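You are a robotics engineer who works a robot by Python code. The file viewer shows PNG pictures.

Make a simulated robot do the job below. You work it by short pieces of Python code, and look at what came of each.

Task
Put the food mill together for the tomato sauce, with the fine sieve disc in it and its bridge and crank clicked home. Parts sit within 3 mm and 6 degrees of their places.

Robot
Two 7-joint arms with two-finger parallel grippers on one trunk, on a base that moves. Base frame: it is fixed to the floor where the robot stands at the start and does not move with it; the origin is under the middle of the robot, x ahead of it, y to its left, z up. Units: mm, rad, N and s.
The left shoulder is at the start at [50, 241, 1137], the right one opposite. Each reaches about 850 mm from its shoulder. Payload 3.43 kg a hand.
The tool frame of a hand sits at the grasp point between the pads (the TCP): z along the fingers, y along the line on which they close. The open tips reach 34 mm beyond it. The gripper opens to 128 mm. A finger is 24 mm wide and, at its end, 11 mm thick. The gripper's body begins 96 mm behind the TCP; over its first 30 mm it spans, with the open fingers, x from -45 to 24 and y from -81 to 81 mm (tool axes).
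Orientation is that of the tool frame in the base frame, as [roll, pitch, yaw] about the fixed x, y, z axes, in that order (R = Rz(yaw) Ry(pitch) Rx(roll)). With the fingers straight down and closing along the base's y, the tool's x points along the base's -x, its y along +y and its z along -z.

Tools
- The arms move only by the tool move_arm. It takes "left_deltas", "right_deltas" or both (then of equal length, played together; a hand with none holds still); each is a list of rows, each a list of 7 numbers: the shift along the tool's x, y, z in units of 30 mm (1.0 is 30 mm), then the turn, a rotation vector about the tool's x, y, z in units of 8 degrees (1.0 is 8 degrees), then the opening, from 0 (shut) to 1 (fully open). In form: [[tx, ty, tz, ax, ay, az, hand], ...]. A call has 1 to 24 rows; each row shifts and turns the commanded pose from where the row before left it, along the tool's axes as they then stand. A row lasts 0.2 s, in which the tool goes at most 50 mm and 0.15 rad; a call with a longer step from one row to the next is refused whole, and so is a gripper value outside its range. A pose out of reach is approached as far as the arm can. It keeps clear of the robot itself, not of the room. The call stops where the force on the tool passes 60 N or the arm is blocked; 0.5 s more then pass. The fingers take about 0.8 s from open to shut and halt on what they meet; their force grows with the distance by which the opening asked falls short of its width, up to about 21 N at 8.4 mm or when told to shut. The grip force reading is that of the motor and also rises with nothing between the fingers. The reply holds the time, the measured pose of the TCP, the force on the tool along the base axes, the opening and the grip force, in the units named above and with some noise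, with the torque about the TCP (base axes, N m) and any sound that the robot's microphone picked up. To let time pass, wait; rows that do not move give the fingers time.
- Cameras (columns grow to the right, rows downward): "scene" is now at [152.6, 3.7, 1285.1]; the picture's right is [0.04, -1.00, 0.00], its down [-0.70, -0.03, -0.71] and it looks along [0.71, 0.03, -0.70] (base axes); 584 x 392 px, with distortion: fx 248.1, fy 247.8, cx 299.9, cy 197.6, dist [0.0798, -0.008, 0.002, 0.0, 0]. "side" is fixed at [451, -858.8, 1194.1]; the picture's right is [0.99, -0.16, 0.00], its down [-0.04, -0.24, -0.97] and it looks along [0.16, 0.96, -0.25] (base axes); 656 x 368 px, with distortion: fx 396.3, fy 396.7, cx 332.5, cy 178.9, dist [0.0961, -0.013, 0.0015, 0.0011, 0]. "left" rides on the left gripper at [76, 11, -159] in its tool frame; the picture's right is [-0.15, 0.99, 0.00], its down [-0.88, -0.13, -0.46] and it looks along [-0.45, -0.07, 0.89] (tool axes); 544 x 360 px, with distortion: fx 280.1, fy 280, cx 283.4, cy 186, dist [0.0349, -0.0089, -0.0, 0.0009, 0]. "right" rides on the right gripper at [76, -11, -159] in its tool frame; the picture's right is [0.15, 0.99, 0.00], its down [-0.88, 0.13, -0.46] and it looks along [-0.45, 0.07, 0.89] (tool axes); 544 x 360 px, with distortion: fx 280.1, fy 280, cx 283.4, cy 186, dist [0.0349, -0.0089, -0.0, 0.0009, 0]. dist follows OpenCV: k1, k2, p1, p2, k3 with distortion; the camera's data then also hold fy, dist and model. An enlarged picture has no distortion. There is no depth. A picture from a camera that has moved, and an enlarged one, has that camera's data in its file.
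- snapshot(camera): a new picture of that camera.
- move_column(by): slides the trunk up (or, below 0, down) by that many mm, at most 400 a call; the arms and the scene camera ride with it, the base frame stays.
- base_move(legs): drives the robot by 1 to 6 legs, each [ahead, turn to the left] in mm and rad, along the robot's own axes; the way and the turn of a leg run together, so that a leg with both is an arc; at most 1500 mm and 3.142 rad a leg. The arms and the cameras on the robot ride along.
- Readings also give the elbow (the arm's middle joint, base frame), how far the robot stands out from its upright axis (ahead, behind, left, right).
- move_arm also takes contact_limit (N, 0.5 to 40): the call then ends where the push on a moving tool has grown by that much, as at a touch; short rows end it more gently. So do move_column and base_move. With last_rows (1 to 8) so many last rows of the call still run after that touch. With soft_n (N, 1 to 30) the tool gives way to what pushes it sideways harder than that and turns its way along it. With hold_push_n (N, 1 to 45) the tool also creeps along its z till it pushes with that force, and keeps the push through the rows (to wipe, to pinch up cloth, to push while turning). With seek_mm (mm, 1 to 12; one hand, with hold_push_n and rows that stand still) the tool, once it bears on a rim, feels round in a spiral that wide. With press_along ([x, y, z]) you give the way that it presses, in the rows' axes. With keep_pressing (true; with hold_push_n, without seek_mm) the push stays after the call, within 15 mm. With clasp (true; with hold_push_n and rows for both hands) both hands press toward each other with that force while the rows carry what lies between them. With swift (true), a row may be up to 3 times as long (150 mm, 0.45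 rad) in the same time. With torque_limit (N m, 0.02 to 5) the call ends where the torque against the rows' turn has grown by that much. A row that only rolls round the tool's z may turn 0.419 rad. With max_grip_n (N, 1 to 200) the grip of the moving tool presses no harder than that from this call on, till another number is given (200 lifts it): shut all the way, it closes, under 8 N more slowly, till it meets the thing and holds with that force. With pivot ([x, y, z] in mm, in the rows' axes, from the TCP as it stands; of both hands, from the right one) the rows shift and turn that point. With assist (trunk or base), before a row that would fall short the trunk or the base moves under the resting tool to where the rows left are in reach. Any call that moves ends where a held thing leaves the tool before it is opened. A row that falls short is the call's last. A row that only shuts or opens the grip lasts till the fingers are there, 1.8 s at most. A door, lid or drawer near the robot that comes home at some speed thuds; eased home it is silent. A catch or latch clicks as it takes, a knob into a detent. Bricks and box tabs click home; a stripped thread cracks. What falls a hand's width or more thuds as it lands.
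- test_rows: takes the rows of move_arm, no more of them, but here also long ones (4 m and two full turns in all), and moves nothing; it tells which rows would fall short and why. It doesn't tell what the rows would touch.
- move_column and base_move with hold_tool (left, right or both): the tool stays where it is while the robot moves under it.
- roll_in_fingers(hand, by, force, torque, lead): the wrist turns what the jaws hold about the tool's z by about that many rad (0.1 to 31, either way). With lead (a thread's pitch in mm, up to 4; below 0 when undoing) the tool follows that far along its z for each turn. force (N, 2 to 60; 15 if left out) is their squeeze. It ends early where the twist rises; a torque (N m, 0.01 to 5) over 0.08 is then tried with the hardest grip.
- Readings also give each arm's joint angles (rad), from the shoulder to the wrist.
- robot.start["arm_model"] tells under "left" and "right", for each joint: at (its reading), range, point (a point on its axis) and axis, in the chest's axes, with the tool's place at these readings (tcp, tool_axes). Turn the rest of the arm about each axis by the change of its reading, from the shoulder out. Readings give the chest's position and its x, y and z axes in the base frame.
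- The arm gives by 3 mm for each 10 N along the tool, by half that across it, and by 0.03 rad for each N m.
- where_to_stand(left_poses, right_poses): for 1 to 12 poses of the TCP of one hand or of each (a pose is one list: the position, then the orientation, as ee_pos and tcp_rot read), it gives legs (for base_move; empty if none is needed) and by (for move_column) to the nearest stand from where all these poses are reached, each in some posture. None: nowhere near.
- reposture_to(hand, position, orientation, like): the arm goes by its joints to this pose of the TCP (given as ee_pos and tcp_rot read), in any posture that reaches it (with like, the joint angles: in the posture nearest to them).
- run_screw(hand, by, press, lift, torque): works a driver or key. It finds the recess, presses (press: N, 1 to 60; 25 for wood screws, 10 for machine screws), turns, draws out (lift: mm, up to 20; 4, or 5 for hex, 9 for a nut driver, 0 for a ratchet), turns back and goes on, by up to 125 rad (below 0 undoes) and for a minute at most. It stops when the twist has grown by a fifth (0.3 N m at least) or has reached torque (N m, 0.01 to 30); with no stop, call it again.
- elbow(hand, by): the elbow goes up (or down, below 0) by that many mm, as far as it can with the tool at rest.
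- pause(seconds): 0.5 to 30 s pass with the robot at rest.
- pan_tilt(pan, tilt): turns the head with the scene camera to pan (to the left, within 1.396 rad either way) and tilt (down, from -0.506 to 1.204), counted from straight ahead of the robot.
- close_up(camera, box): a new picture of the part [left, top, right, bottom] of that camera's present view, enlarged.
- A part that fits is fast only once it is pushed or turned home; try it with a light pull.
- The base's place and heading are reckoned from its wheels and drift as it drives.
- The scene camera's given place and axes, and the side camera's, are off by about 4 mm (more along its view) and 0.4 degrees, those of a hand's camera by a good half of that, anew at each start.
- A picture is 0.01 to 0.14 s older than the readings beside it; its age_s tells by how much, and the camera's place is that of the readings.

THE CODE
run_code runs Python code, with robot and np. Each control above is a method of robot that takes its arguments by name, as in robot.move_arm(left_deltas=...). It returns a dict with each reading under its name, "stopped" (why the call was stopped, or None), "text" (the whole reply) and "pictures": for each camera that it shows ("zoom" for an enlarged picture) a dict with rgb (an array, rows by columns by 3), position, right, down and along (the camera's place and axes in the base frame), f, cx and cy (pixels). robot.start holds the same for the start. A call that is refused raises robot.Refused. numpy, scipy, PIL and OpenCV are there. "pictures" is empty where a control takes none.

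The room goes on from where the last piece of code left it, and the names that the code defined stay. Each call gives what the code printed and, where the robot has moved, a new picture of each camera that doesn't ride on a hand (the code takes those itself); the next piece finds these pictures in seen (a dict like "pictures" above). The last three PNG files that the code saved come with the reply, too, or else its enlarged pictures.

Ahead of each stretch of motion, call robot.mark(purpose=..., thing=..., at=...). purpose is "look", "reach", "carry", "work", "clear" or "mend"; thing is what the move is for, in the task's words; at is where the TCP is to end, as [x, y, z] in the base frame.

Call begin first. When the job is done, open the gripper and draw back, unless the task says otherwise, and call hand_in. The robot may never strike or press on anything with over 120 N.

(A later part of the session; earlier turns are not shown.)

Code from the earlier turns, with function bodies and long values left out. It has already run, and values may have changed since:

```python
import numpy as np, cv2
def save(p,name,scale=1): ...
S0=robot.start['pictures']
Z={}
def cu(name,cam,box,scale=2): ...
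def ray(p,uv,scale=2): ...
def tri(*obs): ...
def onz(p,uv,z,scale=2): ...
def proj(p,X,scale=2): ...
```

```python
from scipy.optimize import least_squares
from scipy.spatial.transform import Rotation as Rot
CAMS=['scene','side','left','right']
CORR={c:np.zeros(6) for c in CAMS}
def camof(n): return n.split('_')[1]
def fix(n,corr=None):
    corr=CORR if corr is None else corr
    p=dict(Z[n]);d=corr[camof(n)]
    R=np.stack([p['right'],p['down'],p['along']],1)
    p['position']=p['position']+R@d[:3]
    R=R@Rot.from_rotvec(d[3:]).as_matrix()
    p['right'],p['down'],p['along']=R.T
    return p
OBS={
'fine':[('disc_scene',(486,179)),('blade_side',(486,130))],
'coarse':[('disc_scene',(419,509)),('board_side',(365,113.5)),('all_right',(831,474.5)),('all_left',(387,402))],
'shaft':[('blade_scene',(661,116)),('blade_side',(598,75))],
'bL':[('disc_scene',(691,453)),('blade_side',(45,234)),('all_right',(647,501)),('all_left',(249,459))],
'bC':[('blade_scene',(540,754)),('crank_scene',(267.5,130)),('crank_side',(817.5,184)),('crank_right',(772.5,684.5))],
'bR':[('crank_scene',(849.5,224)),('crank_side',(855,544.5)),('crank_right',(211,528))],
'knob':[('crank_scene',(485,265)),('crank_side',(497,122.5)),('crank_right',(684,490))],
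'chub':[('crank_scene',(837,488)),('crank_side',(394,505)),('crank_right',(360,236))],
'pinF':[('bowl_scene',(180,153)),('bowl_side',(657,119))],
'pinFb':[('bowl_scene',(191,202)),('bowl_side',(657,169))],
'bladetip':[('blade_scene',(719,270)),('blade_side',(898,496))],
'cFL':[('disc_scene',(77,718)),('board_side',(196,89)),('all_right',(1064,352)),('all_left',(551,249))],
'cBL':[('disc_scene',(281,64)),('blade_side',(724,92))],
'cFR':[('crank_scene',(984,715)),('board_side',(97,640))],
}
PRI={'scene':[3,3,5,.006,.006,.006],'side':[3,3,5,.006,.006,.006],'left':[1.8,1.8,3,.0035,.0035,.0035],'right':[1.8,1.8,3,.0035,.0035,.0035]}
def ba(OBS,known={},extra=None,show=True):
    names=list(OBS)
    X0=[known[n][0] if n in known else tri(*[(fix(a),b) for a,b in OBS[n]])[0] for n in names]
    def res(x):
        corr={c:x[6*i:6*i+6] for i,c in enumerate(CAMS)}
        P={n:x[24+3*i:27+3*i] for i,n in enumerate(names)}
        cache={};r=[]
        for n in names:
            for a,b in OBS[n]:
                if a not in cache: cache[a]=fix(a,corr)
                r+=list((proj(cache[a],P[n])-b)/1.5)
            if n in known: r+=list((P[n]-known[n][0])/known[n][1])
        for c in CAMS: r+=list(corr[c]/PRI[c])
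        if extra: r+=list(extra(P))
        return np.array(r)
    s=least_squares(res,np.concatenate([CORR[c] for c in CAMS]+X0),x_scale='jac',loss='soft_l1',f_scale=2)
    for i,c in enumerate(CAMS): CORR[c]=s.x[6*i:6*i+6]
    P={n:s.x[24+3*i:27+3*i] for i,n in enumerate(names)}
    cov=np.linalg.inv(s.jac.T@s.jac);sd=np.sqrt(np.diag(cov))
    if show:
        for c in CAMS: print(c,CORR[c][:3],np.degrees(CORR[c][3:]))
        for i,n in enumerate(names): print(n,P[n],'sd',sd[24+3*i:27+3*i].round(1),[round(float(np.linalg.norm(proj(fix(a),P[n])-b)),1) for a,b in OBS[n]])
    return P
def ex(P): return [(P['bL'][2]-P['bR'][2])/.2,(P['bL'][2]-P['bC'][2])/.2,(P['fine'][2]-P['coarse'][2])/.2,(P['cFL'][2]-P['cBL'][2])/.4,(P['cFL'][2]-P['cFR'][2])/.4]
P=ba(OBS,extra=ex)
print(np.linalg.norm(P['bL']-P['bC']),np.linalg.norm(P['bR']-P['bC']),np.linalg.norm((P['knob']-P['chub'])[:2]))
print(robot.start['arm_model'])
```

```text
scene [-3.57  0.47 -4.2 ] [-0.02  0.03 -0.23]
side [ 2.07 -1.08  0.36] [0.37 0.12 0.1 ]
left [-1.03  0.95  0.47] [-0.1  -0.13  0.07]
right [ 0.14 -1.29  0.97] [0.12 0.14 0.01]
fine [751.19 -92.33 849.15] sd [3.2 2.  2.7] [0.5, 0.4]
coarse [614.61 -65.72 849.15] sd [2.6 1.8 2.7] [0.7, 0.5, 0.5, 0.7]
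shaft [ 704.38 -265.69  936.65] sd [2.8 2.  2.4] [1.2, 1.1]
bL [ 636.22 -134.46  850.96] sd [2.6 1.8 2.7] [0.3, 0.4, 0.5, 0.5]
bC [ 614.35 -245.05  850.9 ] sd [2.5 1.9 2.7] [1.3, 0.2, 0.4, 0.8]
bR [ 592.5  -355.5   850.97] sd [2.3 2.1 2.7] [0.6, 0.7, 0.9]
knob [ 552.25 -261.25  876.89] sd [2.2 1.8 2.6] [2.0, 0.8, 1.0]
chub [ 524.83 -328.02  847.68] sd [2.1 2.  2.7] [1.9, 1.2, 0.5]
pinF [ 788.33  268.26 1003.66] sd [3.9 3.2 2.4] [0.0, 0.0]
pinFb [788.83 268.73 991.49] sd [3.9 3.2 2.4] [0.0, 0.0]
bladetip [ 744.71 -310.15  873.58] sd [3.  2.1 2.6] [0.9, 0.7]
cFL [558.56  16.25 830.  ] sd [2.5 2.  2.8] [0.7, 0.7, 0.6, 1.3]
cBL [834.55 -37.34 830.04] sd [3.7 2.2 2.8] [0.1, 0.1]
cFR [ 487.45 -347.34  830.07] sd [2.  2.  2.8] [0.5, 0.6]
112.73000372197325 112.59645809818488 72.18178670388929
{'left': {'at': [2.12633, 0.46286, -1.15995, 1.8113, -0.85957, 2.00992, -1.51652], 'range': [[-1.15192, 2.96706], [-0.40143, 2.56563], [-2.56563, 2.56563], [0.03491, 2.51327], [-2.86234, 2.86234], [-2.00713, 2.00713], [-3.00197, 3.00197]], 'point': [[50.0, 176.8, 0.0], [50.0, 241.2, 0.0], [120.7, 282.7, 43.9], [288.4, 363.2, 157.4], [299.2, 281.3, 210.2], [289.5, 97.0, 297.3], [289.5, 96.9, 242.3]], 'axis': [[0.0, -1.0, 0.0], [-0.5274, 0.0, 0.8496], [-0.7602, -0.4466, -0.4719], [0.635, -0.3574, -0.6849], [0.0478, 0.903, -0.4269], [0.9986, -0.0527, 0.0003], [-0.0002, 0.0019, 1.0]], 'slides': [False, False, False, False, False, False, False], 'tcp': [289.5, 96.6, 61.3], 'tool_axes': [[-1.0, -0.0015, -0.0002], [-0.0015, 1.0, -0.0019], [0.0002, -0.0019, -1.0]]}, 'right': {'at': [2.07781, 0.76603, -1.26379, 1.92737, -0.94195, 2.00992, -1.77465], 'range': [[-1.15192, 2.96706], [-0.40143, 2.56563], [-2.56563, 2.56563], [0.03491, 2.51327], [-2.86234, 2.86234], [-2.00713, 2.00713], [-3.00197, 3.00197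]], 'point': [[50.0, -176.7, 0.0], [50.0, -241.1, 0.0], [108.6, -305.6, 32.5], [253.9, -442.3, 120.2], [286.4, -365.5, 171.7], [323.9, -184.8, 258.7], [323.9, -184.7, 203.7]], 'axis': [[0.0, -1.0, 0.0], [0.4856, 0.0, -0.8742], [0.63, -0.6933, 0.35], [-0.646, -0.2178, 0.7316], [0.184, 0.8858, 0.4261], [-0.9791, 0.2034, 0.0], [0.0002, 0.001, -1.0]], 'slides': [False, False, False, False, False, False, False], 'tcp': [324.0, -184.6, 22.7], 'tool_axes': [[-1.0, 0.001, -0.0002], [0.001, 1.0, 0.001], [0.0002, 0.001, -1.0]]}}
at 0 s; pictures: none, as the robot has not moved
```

```python
def circ(c,r,n=720):
    t=np.linspace(0,2*np.pi,n);return np.stack([c[0]+r*np.cos(t),c[1]+r*np.sin(t),c[2]+0*t],1)
def dcurve(uv,pts):
    out=[]
    a=uv[:-1];b=uv[1:];ab=b-a
    for q in pts:
        t=np.clip(((q-a)*ab).sum(1)/(ab*ab).sum(1),0,1);dv=q-(a+t[:,None]*ab);d=np.linalg.norm(dv,axis=1);i=d.argmin()
        out.append(d[i]*np.sign(ab[i,0]*dv[i,1]-ab[i,1]*dv[i,0]))
    return out
def fitc(obs,x0,fixed={}):
    def res(x):
        r=[]
        for n,pts in obs: r+=dcurve(proj(fix(n),circ(x[:3],x[3])),np.array(pts,float))
        for k,v in fixed.items(): r.append((x[k]-v)*100)
        return r
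    s=least_squares(res,x0);return s.x,np.round(s.fun,1)
rimo=[('bowl_side',[(138,258),(1128,278),(400,346),(850,358),(400,180),(900,191),(200,308),(1060,324)]),('bowl_scene',[(121,335),(640,91),(400,131),(560,531),(260,486),(180,236)])]
print('rim outer',fitc(rimo,[760,158,990,105]))
rimi=[('bowl_side',[(181,260),(1085,272),(490,183),(510,343),(800,349),(800,191)]),('bowl_scene',[(163,330),(640,105),(540,509),(260,205),(400,494)])]
print('rim inner',fitc(rimi,[760,158,990,100]))
print('near pin',onz(fix('bowl_side'),(592,304),P['pinF'][2]),onz(fix('bowl_side'),(592,366),P['pinFb'][2]))
x,_=fitc(rimo,[760,158,990,105])
print('bottom',fitc([('bowl_side',[(323,630),(918,645),(620,708),(450,692),(790,701)]),('bowl_scene',[(620,756),(500,741),(760,738)])],[760,158,920,65],{0:x[0],1:x[1]}))
print('disc',fitc([('disc_scene',[(259,212),(706,240),(460,94),(520,367)]),('blade_side',[(207,190),(767,212),(530,314),(450,86)])],[751,-92,833,60]))
def onaxis(n,uv,xy):
    c,d=ray(fix(n),uv);t=((np.array(xy[:2])-c[:2])@d[:2])/(d[:2]@d[:2]);X=c+t*d
    return round(X[2],1),round(np.linalg.norm(X[:2]-xy[:2]),1)
s=P['shaft']
for nm,uv in [('sq base L',(570,146)),('sq base R',(627,146)),('shaft base',(570,356)),('sleeve top L',(547,373)),('sleeve top R',(649,373)),('sleeve bot',(549,512)),('holder',(537,514))]: print(nm,onaxis('blade_side',uv,s))
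for nm,uv in [('sleeve bot',(466,452)),('holder',(452,457)),('sleevetop',(513,338))]: print(nm,onaxis('blade_scene',uv,s))
for nm,uv in [('hubL',(437,130)),('hubR',(534,132)),('hub bot',(436,193))]: print(nm,onaxis('blade_side',uv,P['fine']))
for nm,uv in [('hubL',(326,520)),('hubR',(467,520)),('hub bot',(329,597))]: print('crank',nm,onaxis('crank_side',uv,P['chub']))
for nm,uv in [('L',(417,168)),('R',(578,168)),('bot',(424,303))]: print('knob',nm,onaxis('crank_side',uv,P['knob']))
for nm,uv in [('L',(740,185)),('R',(895,187)),('bot',(741,222)),('hole',(788,184))]: print('bC',nm,onaxis('crank_side',uv,P['bC']))
for nm,uv in [('L',(783,545)),('R',(927,548)),('bot',(784,590)),('hole',(832,544))]: print('bR',nm,onaxis('crank_side',uv,P['bR']))
print('bar w',onz(fix('crank_side'),(783,400),851)-onz(fix('crank_side'),(893,400),851))
print('blade low tip',[ (z,np.linalg.norm((onz(fix('blade_scene'),(217,451),z)-s)[:2])) for z in (832,835,838)],np.linalg.norm((P['bladetip']-s)[:2]))
```

```text
rim outer (array([750.89, 161.71, 991.23, 106.71]), array([-1.4, -1.3,  0.5,  1.6,  0.4,  3.6,  3.3, -0.3,  1.2,  3.6, -2.7,
       -0.4, -0.7, -0.6]))
rim inner (array([751.27, 162.14, 991.33,  97.49]), array([-0.3, -0.9, -1.3, -1.8,  0.9, -1.3,  0.5,  3.5,  2.4, -0.6, -1.5]))
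near pin [ 713.23   56.   1003.66] [713.29  55.07 991.49]
bottom (array([750.89, 161.71, 908.09,  65.61]), array([-1.7,  0.6, -2. ,  0.5,  0.1, -0.5, -0.2,  2.9,  0.1, -0. ]))
disc (array([751.03, -92.78, 833.99,  63.78]), array([-0.5, -0.6,  1. , -0.3,  0.9,  0.3, -0.5, -1.2]))
sq base L (np.float64(922.4), np.float64(4.3))
sq base R (np.float64(923.5), np.float64(5.7))
shaft base (np.float64(881.4), np.float64(2.2))
sleeve top L (np.float64(877.5), np.float64(6.1))
sleeve top R (np.float64(879.8), np.float64(12.0))
sleeve bot (np.float64(849.6), np.float64(4.4))
holder (np.float64(849.0), np.float64(6.5))
sleeve bot (np.float64(849.1), np.float64(12.3))
holder (np.float64(846.9), np.float64(14.6))
sleevetop (np.float64(879.6), np.float64(11.4))
hubL (np.float64(848.2), np.float64(11.1))
hubR (np.float64(849.7), np.float64(10.9))
hub bot (np.float64(832.5), np.float64(10.7))
crank hubL (np.float64(845.3), np.float64(10.9))
crank hubR (np.float64(844.8), np.float64(11.5))
crank hub bot (np.float64(831.4), np.float64(10.6))
knob L (np.float64(868.5), np.float64(13.8))
knob R (np.float64(868.5), np.float64(14.3))
knob bot (np.float64(842.2), np.float64(12.8))
bC L (np.float64(850.2), np.float64(14.0))
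bC R (np.float64(851.2), np.float64(14.2))
bC bot (np.float64(842.7), np.float64(13.7))
bC hole (np.float64(850.7), np.float64(5.3))
bR L (np.float64(850.4), np.float64(11.0))
bR R (np.float64(851.4), np.float64(11.1))
bR bot (np.float64(842.6), np.float64(10.7))
bR hole (np.float64(851.0), np.float64(3.4))
bar w [-17.84   2.97   0.  ]
blade low tip [(832, np.float64(61.42984621527509)), (835, np.float64(61.34601088414236)), (838, np.float64(61.532446543434666))] 60.02272438553867
at 0 s; pictures: none, as the robot has not moved
```

```python
Z['s0_scene']=S0['scene'];Z['s0_side']=S0['side'];Z['s0_left']=S0['left'];Z['s0_right']=S0['right']
print('corner FR',tri((fix('s0_scene'),(1081,660)),(fix('s0_right'),(316,160)),(fix('s0_left'),(92,296))))
print('corner FL',tri((fix('s0_scene'),(19,361)),(fix('s0_side'),(316.5,171),1)))
for side in ('left','right'):
    pts=np.array(robot.start['arm_model'][side]['point']);print(np.linalg.norm(np.diff(pts,axis=0),axis=1))
def pose(p,yaw): return [*map(float,p),np.pi,0.,float(np.pi+np.radians(yaw))]
Rp=[pose((751,-92,868),0),pose((751,162,948),0),pose((751,162,1080),0),pose((704,-266,930),0),pose((614,-245,875),79),pose((751,162,1040),70),pose((525,-328,870),68)]
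print(robot.where_to_stand(right_poses=Rp))
print(robot.where_to_stand(right_poses=Rp[:4]))
print(robot.where_to_stand(left_poses=Rp[:4]))
save(S0['side'],'sd.png',2)
```

```text
corner FR (array([ 334.7, -393.4,  813.9]), [1.0, 0.1, 1.0])
corner FL (array([656.6, 803.6, 818.7]), [0.0, 0.0])
[ 64.4   92.99 217.91  98.04 204.08  55.  ]
[ 64.4   93.01 217.92  98.01 204.03  55.  ]
{'stopped': None, 'text': 'legs: [[0.0, 0.983], [270.4, 0.0], [0.0, -0.459]]\nby: 0.0', 'legs': [[0.0, 0.983], [270.4, 0.0], [0.0, -0.459]], 'by': 0.0, 'pictures': {}}
{'stopped': None, 'text': 'legs: [[0.0, 0.983], [270.4, 0.0], [0.0, -0.459]]\nby: 0.0', 'legs': [[0.0, 0.983], [270.4, 0.0], [0.0, -0.459]], 'by': 0.0, 'pictures': {}}
{'stopped': None, 'text': 'legs: [[0.0, -0.785], [106.1, 0.0], [0.0, -0.262]]\nby: 0.0', 'legs': [[0.0, -0.785], [106.1, 0.0], [0.0, -0.262]], 'by': 0.0, 'pictures': {}}
at 0 s; pictures: scene, side, sd.png
```

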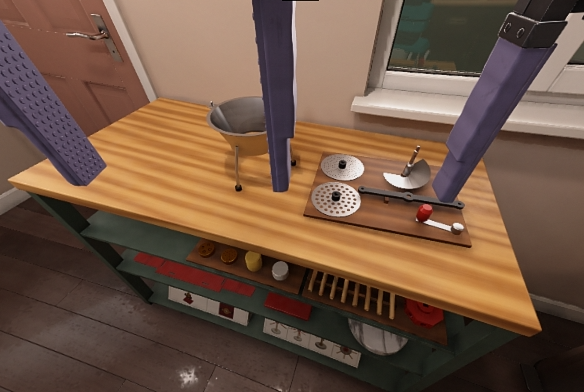

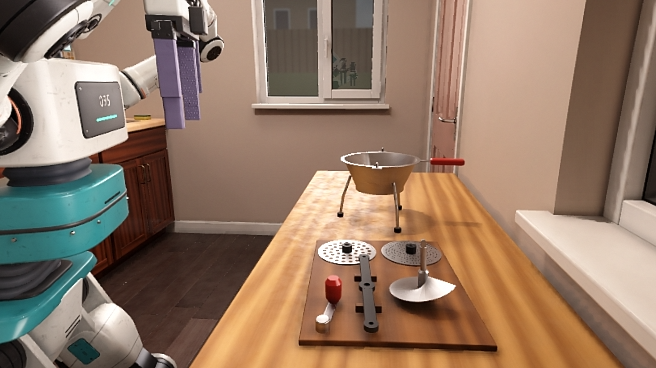

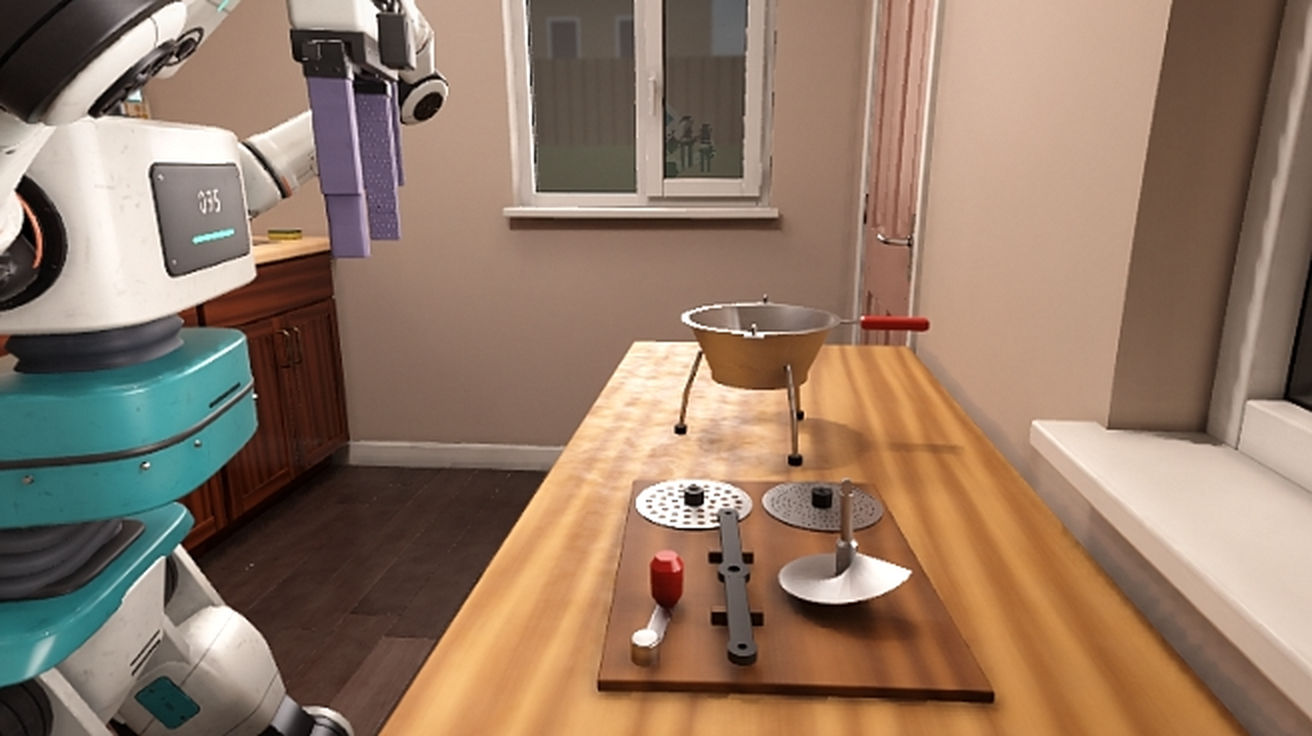

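```python
print(tri((fix('s0_right'),(815,68)),(fix('s0_left'),(578,56))),tri((fix('s0_right'),(625,36)),(fix('s0_left'),(405,87))))
AM=robot.start['arm_model']
def fk(q,side='right'):
    m=AM[side];R=np.eye(3);t=np.zeros(3);pts=[]
    for i in range(7):
        p=np.array(m['point'][i]);a=np.array(m['axis'][i]);a=a/np.linalg.norm(a)
        pts.append(R@p+t)
        Ri=Rot.from_rotvec(a*(q[i]-m['at'][i])).as_matrix()
        t=t+R@(p-Ri@p);R=R@Ri
    return R@np.array(m['tcp'])+t,R@np.array(m['tool_axes']).T,pts
def Rdown(yaw): return Rot.from_euler('xyz',[np.pi,0,np.pi+np.radians(yaw)]).as_matrix()
def ik(p,R,q0,stand,side='right',cz=1138):
    Rb=Rot.from_euler('z',stand[2]).as_matrix();pl=Rb.T@(np.array(p)-[stand[0],stand[1],cz]);Rl=Rb.T@R
    lo,hi=np.array(AM[side]['range']).T
    q0=np.clip(q0,lo+1e-3,hi-1e-3)
    def res(q):
        a,B,_=fk(q,side);return np.r_[a-pl,300*Rot.from_matrix(B@Rl.T).as_rotvec(),1.0*(q-q0)]
    s=least_squares(res,q0,bounds=(lo,hi));return s.x,np.linalg.norm(s.fun[:6]),Rb@fk(s.x,side)[2][3]+[stand[0],stand[1],cz]
def endof(legs):
    x=y=h=0
    for a,t in legs:
        if abs(t)<1e-6: x+=a*np.cos(h);y+=a*np.sin(h)
        else: x+=a/t*(np.sin(h+t)-np.sin(h));y-=a/t*(np.cos(h+t)-np.cos(h));h+=t
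    return x,y,h
for legs in ([[0,.983],[270,0],[0,-.459]],[[30,1.1],[215,-.5]],[[120,.8]]):
    st=endof(legs);print(legs,np.round(st,2),'edge',425.7-(st[0]*.966-st[1]*.26))
    q=np.array(robot.start['right_joint angles'])
    for p,y in [((751,-92,868),40),((751,162,1080),70),((751,162,948),70),((704,-266,930),40),((751,162,1100),40),((614,-245,875),79),((751,162,1060),70),((525,-328,870),68),((751,162,1060),70)]:
        q,e,el=ik(p,Rdown(y),q,st);print('  ',p,y,q.round(2),round(e,1),el.round())
```

```text
(array([184.2, 123.4, 483. ]), [0.6, 0.6]) (array([ 183.8, -124.9,  457.1]), [2.5, 2.5])
[[0, 0.983], [270, 0], [0, -0.459]] [149.72 224.68   0.52] edge 339.4858249485063
   (751, -92, 868) 40 [-0.02  1.75 -0.26  1.79 -1.57  1.26 -3.  ] 56.0 [ 484. -214. 1188.]
   (751, 162, 1080) 70 [-1.15  2.17  1.56  1.65 -1.37  1.88 -3.  ] 61.8 [ 588.  -82. 1216.]
   (751, 162, 948) 70 [-1.15  2.13  1.16  1.79 -1.46  1.48 -3.  ] 54.3 [ 586.  -94. 1204.]
   (704, -266, 930) 40 [-1.15  1.26  1.3   1.88 -1.85  1.78 -3.  ] 157.3 [ 407. -253. 1103.]
   (751, 162, 1100) 40 [-1.11  2.23  1.51  1.39 -1.34  1.92 -2.81] 0.0 [ 590.  -68. 1229.]
   (614, -245, 875) 79 [-1.15  1.35  0.79  2.36 -2.16  1.72 -3.  ] 241.4 [ 428. -246. 1103.]
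   (751, 162, 1060) 70 [-1.15  2.16  1.5   1.68 -1.38  1.82 -3.  ] 60.7 [ 587.  -86. 1214.]
   (525, -328, 870) 68 [-1.15  1.08  0.9   2.42 -2.14  1.91 -3.  ] 271.1 [ 355. -260. 1073.]
   (751, 162, 1060) 70 [-1.15  2.16  1.5   1.68 -1.38  1.82 -3.  ] 60.7 [ 587.  -86. 1214.]
[[30, 1.1], [215, -0.5]] [164.73 174.75   0.6 ] edge 312.0071899828515
   (751, -92, 868) 40 [ 0.66  1.72 -0.87  1.85 -1.57  1.34 -3.  ] 29.5 [ 510. -256. 1170.]
   (751, 162, 1080) 70 [ 1.77  0.95 -1.28  1.61 -1.45  2.01 -3.  ] 29.7 [ 636.  -87. 1182.]
   (751, 162, 948) 70 [ 1.6   1.04 -1.47  1.75 -1.57  1.7  -3.  ] 26.6 [ 631. -111. 1145.]
   (704, -266, 930) 40 [ 0.63  2.18 -1.11  2.04 -1.57  1.06 -3.  ] 117.1 [ 418. -265. 1274.]
   (751, 162, 1100) 40 [-0.46  2.57  0.37  1.46 -0.67  1.42 -2.99] 0.0 [ 545.  -55. 1366.]
   (614, -245, 875) 79 [-1.15  1.23  0.95  2.5  -2.01  1.86 -3.  ] 213.8 [ 448. -284. 1092.]
   (751, 162, 1060) 70 [-1.15  2.16  1.5   1.66 -1.35  1.83 -3.  ] 33.6 [ 624. -102. 1213.]
   (525, -328, 870) 68 [-1.15  0.98  1.03  2.51 -2.    2.01 -3.  ] 245.7 [ 378. -296. 1065.]
   (751, 162, 1060) 70 [-1.15  2.16  1.5   1.66 -1.35  1.83 -3.  ] 33.6 [ 624. -102. 1213.]
[[120, 0.8]] [107.6   45.49   0.8 ] edge 333.5835407641197
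   (751, -92, 868) 40 [ 1.63  1.63 -1.73  1.68 -1.59  1.47 -2.99] 0.0 [ 539. -303. 1135.]
   (751, 162, 1080) 70 [ 1.77  0.88 -1.3   1.35 -1.57  1.99 -3.  ] 38.1 [ 622.  -96. 1185.]
   (751, 162, 948) 70 [ 1.66  0.97 -1.56  1.47 -1.57  1.65 -3.  ] 29.3 [ 624. -119. 1156.]
   (704, -266, 930) 40 [ 1.26  2.08 -1.34  1.95 -1.57  1.5  -3.  ] 72.8 [ 430. -372. 1183.]
   (751, 162, 1100) 40 [ 1.87  0.8  -1.4   1.11 -1.55  2.01 -2.71] 0.0 [ 618.  -76. 1209.]
   (614, -245, 875) 79 [-0.31  2.57 -1.23  2.09 -2.86 -0.43 -2.12] 2.6 [ 505. -156. 1374.]
   (751, 162, 1060) 70 [-1.15  2.57 -0.21  0.16 -2.86 -1.93 -0.95] 160.4 [ 609.  -32. 1225.]
   (525, -328, 870) 68 [-0.05  2.52 -1.66  2.17 -2.86 -0.37 -2.29] 0.0 [ 463. -217. 1378.]
   (751, 162, 1060) 70 [-1.15  2.57 -0.21  0.16 -2.86 -1.93 -0.95] 160.4 [ 609.  -32. 1225.]
at 0 s; pictures: none, as the robot has not moved
```

```python
for legs in ([[0,.983],[270,0],[0,-.459]],[[30,1.1],[195,-.5]],[[120,.8]],[[40,.8],[130,0]]):
    st=endof(legs);print(legs,np.round(st,2),'edge',425.7-(st[0]*.966-st[1]*.26))
    q=np.array(robot.start['right_joint angles'])
    for p,y in [((751,-92,868),-60),((751,162,1080),-60),((751,162,948),-60),((704,-266,930),-80),((751,162,1110),-80),((614,-245,875),-101),((751,162,1060),-110),((525,-328,870),-112),((751,162,1060),-110)]:
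        q,e,el=ik(p,Rdown(y),q,st);print('  ',p,y,q.round(2),round(e,1),el.round())
print(robot.start['text'])
```

```text
[[0, 0.983], [270, 0], [0, -0.459]] [149.72 224.68   0.52] edge 339.4858249485063
   (751, -92, 868) -60 [ 1.62  1.59 -1.73  1.58 -1.57  1.47 -1.58] 0.0 [ 481. -221. 1136.]
   (751, 162, 1080) -60 [ 1.98  0.94 -1.61  1.43 -1.37  1.89 -1.05] 0.0 [ 592.  -73. 1217.]
   (751, 162, 948) -60 [ 1.77  1.03 -1.7   1.59 -1.47  1.61 -1.01] 0.0 [ 592.  -93. 1170.]
   (704, -266, 930) -80 [ 1.73  1.86 -1.58  1.37 -1.65  1.71 -1.71] 0.0 [ 406. -255. 1127.]
   (751, 162, 1110) -80 [ 1.98  0.9  -1.52  1.36 -1.39  1.99 -0.71] 0.0 [ 594.  -62. 1222.]
   (614, -245, 875) -101 [ 1.81  2.17 -1.74  1.78 -1.7   1.62 -1.24] 0.0 [ 315. -267. 1097.]
   (751, 162, 1060) -110 [ 1.96  0.96 -1.64  1.46 -1.37  1.84 -0.17] 0.0 [ 591.  -78. 1211.]
   (525, -328, 870) -112 [ 1.73  2.43 -1.67  1.73 -1.69  1.6  -1.36] 0.0 [ 233. -257. 1101.]
   (751, 162, 1060) -110 [ 1.93  0.96 -1.59  1.46 -1.39  1.86 -0.17] 0.0 [ 593.  -77. 1206.]
[[30, 1.1], [195, -0.5]] [151.67 159.88   0.6 ] edge 320.7595664714066
   (751, -92, 868) -60 [ 1.63  1.62 -1.73  1.71 -1.59  1.47 -1.41] 0.0 [ 507. -265. 1135.]
   (751, 162, 1080) -60 [ 1.97  0.89 -1.61  1.42 -1.36  1.88 -0.94] 0.0 [ 618.  -90. 1220.]
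   (751, 162, 948) -60 [ 1.76  0.98 -1.69  1.58 -1.47  1.61 -0.9 ] 0.0 [ 622. -109. 1171.]
   (704, -266, 930) -80 [ 1.72  1.98 -1.56  1.6  -1.62  1.72 -1.53] 0.0 [ 410. -310. 1123.]
   (751, 162, 1110) -80 [ 1.97  0.85 -1.51  1.35 -1.38  1.98 -0.6 ] 0.0 [ 620.  -79. 1224.]
   (614, -245, 875) -101 [ 1.8   2.27 -1.73  1.97 -1.7   1.64 -1.07] 0.0 [ 323. -318. 1094.]
   (751, 162, 1060) -110 [ 1.95  0.91 -1.63  1.45 -1.37  1.84 -0.06] 0.0 [ 619.  -95. 1213.]
   (525, -328, 870) -112 [ 1.52  2.57 -1.68  1.96 -1.58  1.43 -1.2 ] 0.0 [ 228. -305. 1148.]
   (751, 162, 1060) -110 [ 1.92  0.91 -1.58  1.45 -1.38  1.86 -0.06] 0.0 [ 620.  -94. 1208.]
[[120, 0.8]] [107.6   45.49   0.8 ] edge 333.5835407641197
   (751, -92, 868) -60 [ 1.63  1.63 -1.73  1.68 -1.59  1.47 -1.25] 0.0 [ 539. -303. 1135.]
   (751, 162, 1080) -60 [ 1.95  0.83 -1.62  1.16 -1.42  1.89 -0.95] 0.0 [ 615.  -88. 1220.]
   (751, 162, 948) -60 [ 1.74  0.93 -1.69  1.34 -1.48  1.61 -0.9 ] 0.0 [ 624. -110. 1169.]
   (704, -266, 930) -80 [ 1.7   2.07 -1.54  1.72 -1.61  1.72 -1.3 ] 0.0 [ 428. -376. 1122.]
   (751, 162, 1110) -80 [ 1.94  0.79 -1.5   1.09 -1.49  1.99 -0.63] 0.0 [ 614.  -76. 1223.]
   (614, -245, 875) -101 [ 1.81  2.33 -1.74  2.1  -1.71  1.66 -0.8 ] 0.0 [ 352. -391. 1087.]
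   (751, 162, 1060) -110 [ 1.92  0.86 -1.62  1.2  -1.43  1.85 -0.06] 0.0 [ 617.  -93. 1211.]
   (525, -328, 870) -112 [ 0.43  2.57 -1.71  2.17 -0.81  0.49 -1.33] 0.2 [ 375. -292. 1364.]
   (751, 162, 1060) -110 [-0.7   2.57  0.41  1.2  -0.71  1.41 -0.3 ] 0.0 [ 560.  -68. 1329.]
[[40, 0.8], [130, 0]] [126.44 108.42   0.8 ] edge 331.7487209006267
   (751, -92, 868) -60 [ 1.67  1.82 -1.75  1.74 -1.61  1.49 -1.37] 0.0 [ 515. -276. 1129.]
   (751, 162, 1080) -60 [ 2.    1.05 -1.61  1.41 -1.4   1.93 -0.9 ] 0.0 [ 629.  -91. 1209.]
   (751, 162, 948) -60 [ 1.78  1.15 -1.71  1.58 -1.48  1.63 -0.87] 0.0 [ 631. -113. 1166.]
   (704, -266, 930) -80 [ 1.7   2.18 -1.52  1.65 -1.63  1.73 -1.48] 0.0 [ 413. -324. 1118.]
   (751, 162, 1110) -80 [ 2.01  1.01 -1.55  1.35 -1.42  2.01 -0.57] 0.0 [ 629.  -80. 1216.]
   (614, -245, 875) -101 [ 1.85  2.48 -1.69  2.02 -1.75  1.72 -1.03] 0.0 [ 328. -327. 1071.]
   (751, 162, 1060) -110 [ 1.95  1.07 -1.6   1.45 -1.42  1.89 -0.02] 0.0 [ 630.  -96. 1199.]
   (525, -328, 870) -112 [ 0.49  2.57 -1.88  2.01 -0.64  0.54 -1.66] 0.1 [ 381. -241. 1355.]
   (751, 162, 1060) -110 [-0.45  2.57  0.11  1.45 -0.59  1.28 -0.39] 0.0 [ 545.  -46. 1365.]
t: 0.0
left_ee_pos: [290.0, 96.7, 1198.4]
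left_tcp_rot: [-3.139, -0.001, -3.14]
left_ft_force: [-0.5, 0.3, 0.0]
left_wrist_torque: [-0.01, -0.03, 0.0]
left_opening: 128.2
left_grasp_force: 0.1
left_joint angles: [2.126, 0.463, -1.161, 1.812, -0.86, 2.011, -1.517]
left_elbow: [286.6, 360.1, 1296.0]
right_ee_pos: [324.5, -185.3, 1159.9]
right_tcp_rot: [3.14, 0.0, 3.141]
right_ft_force: [-0.1, 0.0, 0.9]
right_wrist_torque: [0.04, -0.01, -0.01]
right_opening: 128.0
right_grasp_force: 0.0
right_joint angles: [2.079, 0.766, -1.264, 1.927, -0.942, 2.011, -1.775]
right_elbow: [256.4, -444.5, 1257.5]
trunk travel left (down, up): [-309.0, 92.0]
robot x, y, heading: [-1.7, -0.9, -0.0]
stands out: [369.0, 280.0, 429.0, 509.0]
chest position: [-0.3, 0.6, 1138.3]
chest axes: [[1.0, 0.0, 0.0], [0.0, 1.0, 0.0], [0.0, 0.0, 1.0]]
head pan, tilt: [0.044, 0.775]
at 0 s; pictures: none, as the robot has not moved
```

```python
legs=[[50,1.15],[135,0],[85,-0.7]]
st=endof(legs);print(st)
c,s_=np.cos(st[2]),np.sin(st[2])
robot.mark(purpose='reach',thing='fine sieve disc',at=[float(st[0]+324.5*c+185.3*s_),float(st[1]+324.5*s_-185.3*c),1160.])
r=robot.base_move(legs=legs);print(r['text'])
if not r['stopped']:
    r=robot.pan_tilt(pan=-1.1,tilt=0.68);print(r['text'])
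LAST=r
```

```text
(np.float64(152.84957111589716), np.float64(208.679028180639), 0.44999999999999996)
t: 6.4
left_ee_pos: [379.0, 419.7, 1197.1]
left_tcp_rot: [-3.14, 0.0, -2.708]
left_ft_force: [0.1, 0.5, 0.7]
left_wrist_torque: [-0.01, 0.0, 0.0]
left_opening: 128.2
left_grasp_force: 0.0
left_joint angles: [2.124, 0.463, -1.159, 1.812, -0.862, 2.011, -1.517]
left_elbow: [267.6, 661.0, 1294.4]
right_ee_pos: [528.3, 179.5, 1159.5]
right_tcp_rot: [3.139, 0.0, -2.711]
right_ft_force: [0.0, 0.1, 0.4]
right_wrist_torque: [0.0, 0.01, -0.02]
right_opening: 128.0
right_grasp_force: 0.1
right_joint angles: [2.077, 0.766, -1.262, 1.927, -0.942, 2.011, -1.773]
right_elbow: [573.7, -84.8, 1254.5]
trunk travel left (down, up): [-309.0, 92.0]
robot x, y, heading: [154.8, 213.5, 0.428]
stands out: [369.0, 280.0, 429.0, 509.0]
chest position: [156.6, 211.2, 1137.4]
chest axes: [[0.9083, 0.4182, -0.0001], [-0.4182, 0.9083, 0.0002], [0.0002, -0.0001, 1.0]]
head pan, tilt: [0.044, 0.775]
t: 8.1
left_ee_pos: [379.0, 419.8, 1197.2]
left_tcp_rot: [-3.14, 0.0, -2.708]
left_ft_force: [-0.1, 0.2, 0.2]
left_wrist_torque: [0.04, -0.01, 0.02]
left_opening: 128.2
left_grasp_force: 0.0
left_joint angles: [2.124, 0.463, -1.159, 1.81, -0.862, 2.011, -1.517]
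left_elbow: [267.6, 661.0, 1294.4]
right_ee_pos: [528.2, 179.6, 1159.7]
right_tcp_rot: [3.139, 0.0, -2.712]
right_ft_force: [0.2, 0.5, 0.2]
right_wrist_torque: [-0.03, -0.02, 0.0]
right_opening: 128.0
right_grasp_force: 0.1
right_joint angles: [2.077, 0.766, -1.262, 1.927, -0.942, 2.011, -1.773]
right_elbow: [573.7, -84.8, 1254.5]
trunk travel left (down, up): [-309.0, 92.0]
robot x, y, heading: [154.9, 213.6, 0.428]
stands out: [369.0, 280.0, 429.0, 508.0]
chest position: [156.5, 211.4, 1137.4]
chest axes: [[0.9085, 0.418, 0.0], [-0.418, 0.9085, 0.0], [0.0, 0.0, 1.0]]
head pan, tilt: [-1.1, 0.679]
at 8 s; pictures: scene, side
```

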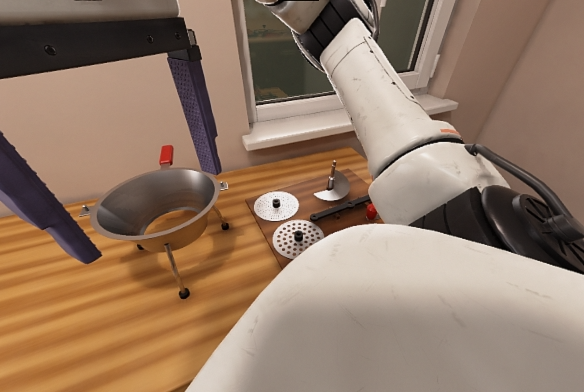

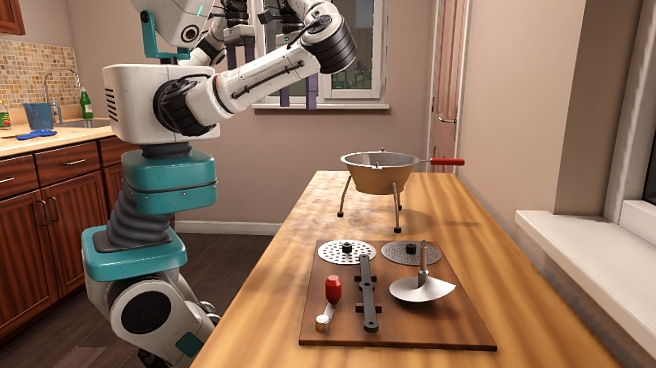

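```python
cu('bowl1_scene','scene',[70,155,240,265])
cu('parts1_scene','scene',[240,155,385,265])
Z['a1_right']=robot.snapshot(camera='right')['pictures']['right'];save(Z['a1_right'],'a1.png',2)
for n in ['fine','coarse','shaft','bL','bC','bladetip']: print(n,proj(fix('parts1_scene'),P[n]))
print(proj(fix('bowl1_scene'),P['pinF']))
```

```text
fine [334.25 322.44]
coarse [494.58 554.37]
shaft [753.4   39.52]
bL [605.89 431.39]
bC [857.95 342.21]
bladetip [747.53  95.13]
[121.46 335.61]
at 8 s; pictures: bowl1_scene.png, parts1_scene.png, a1.png
```

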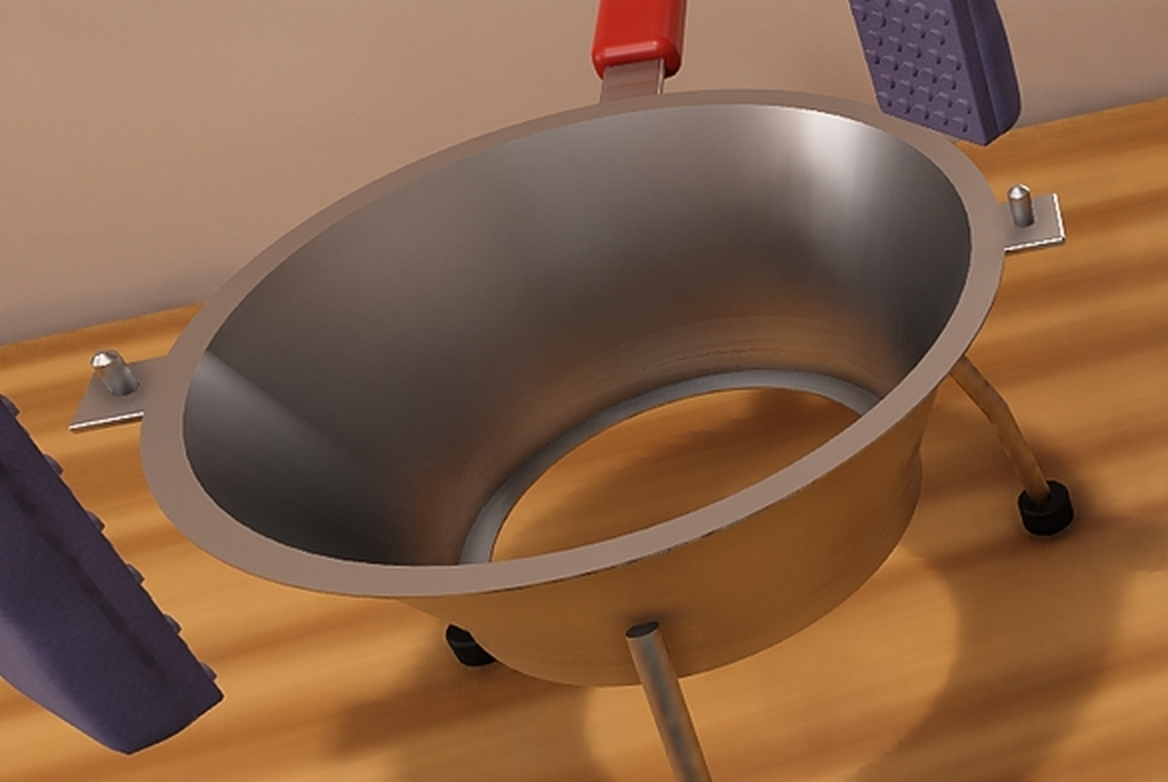

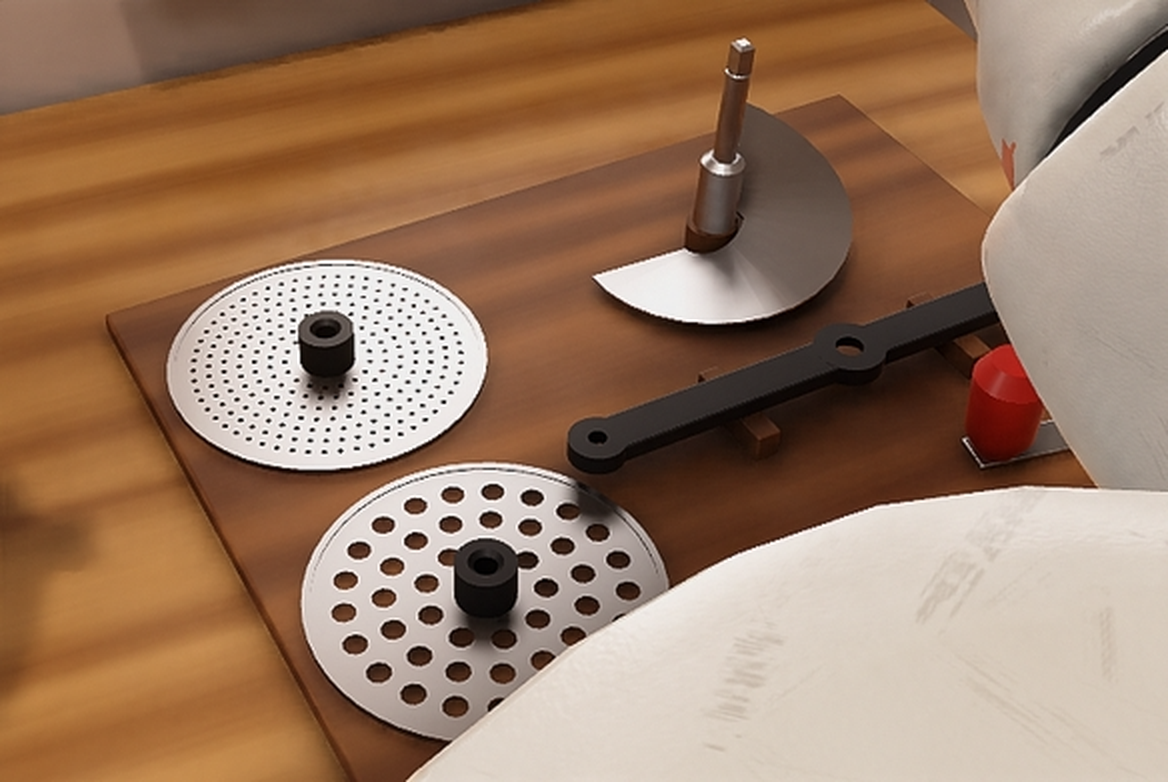

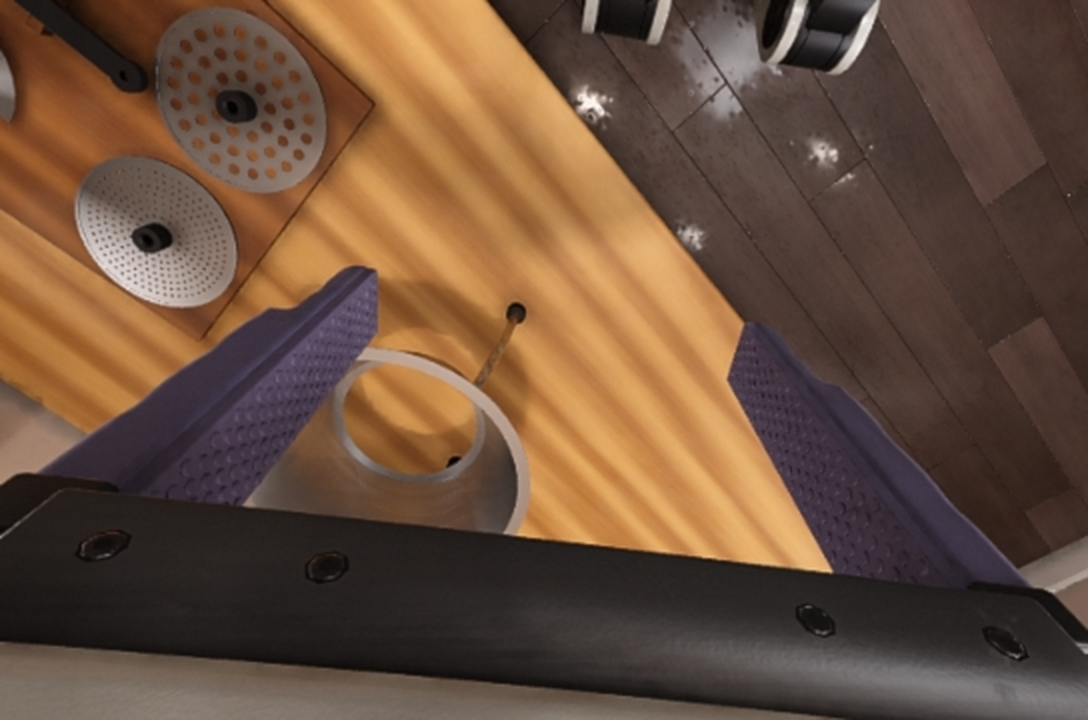

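```python
cu('d1_right','right',[20,10,200,175])
cu('b1_right','right',[140,145,290,275])
cu('shaft1_scene','scene',[300,152,365,204])
print(Z['shaft1_scene']['f'], seen['side']['position'], seen['side']['along'])
```

```text
1867.7 [ 451.  -858.8 1194.1] [ 0.16  0.96 -0.25]
at 8 s; pictures: d1_right.png, b1_right.png, shaft1_scene.png
```

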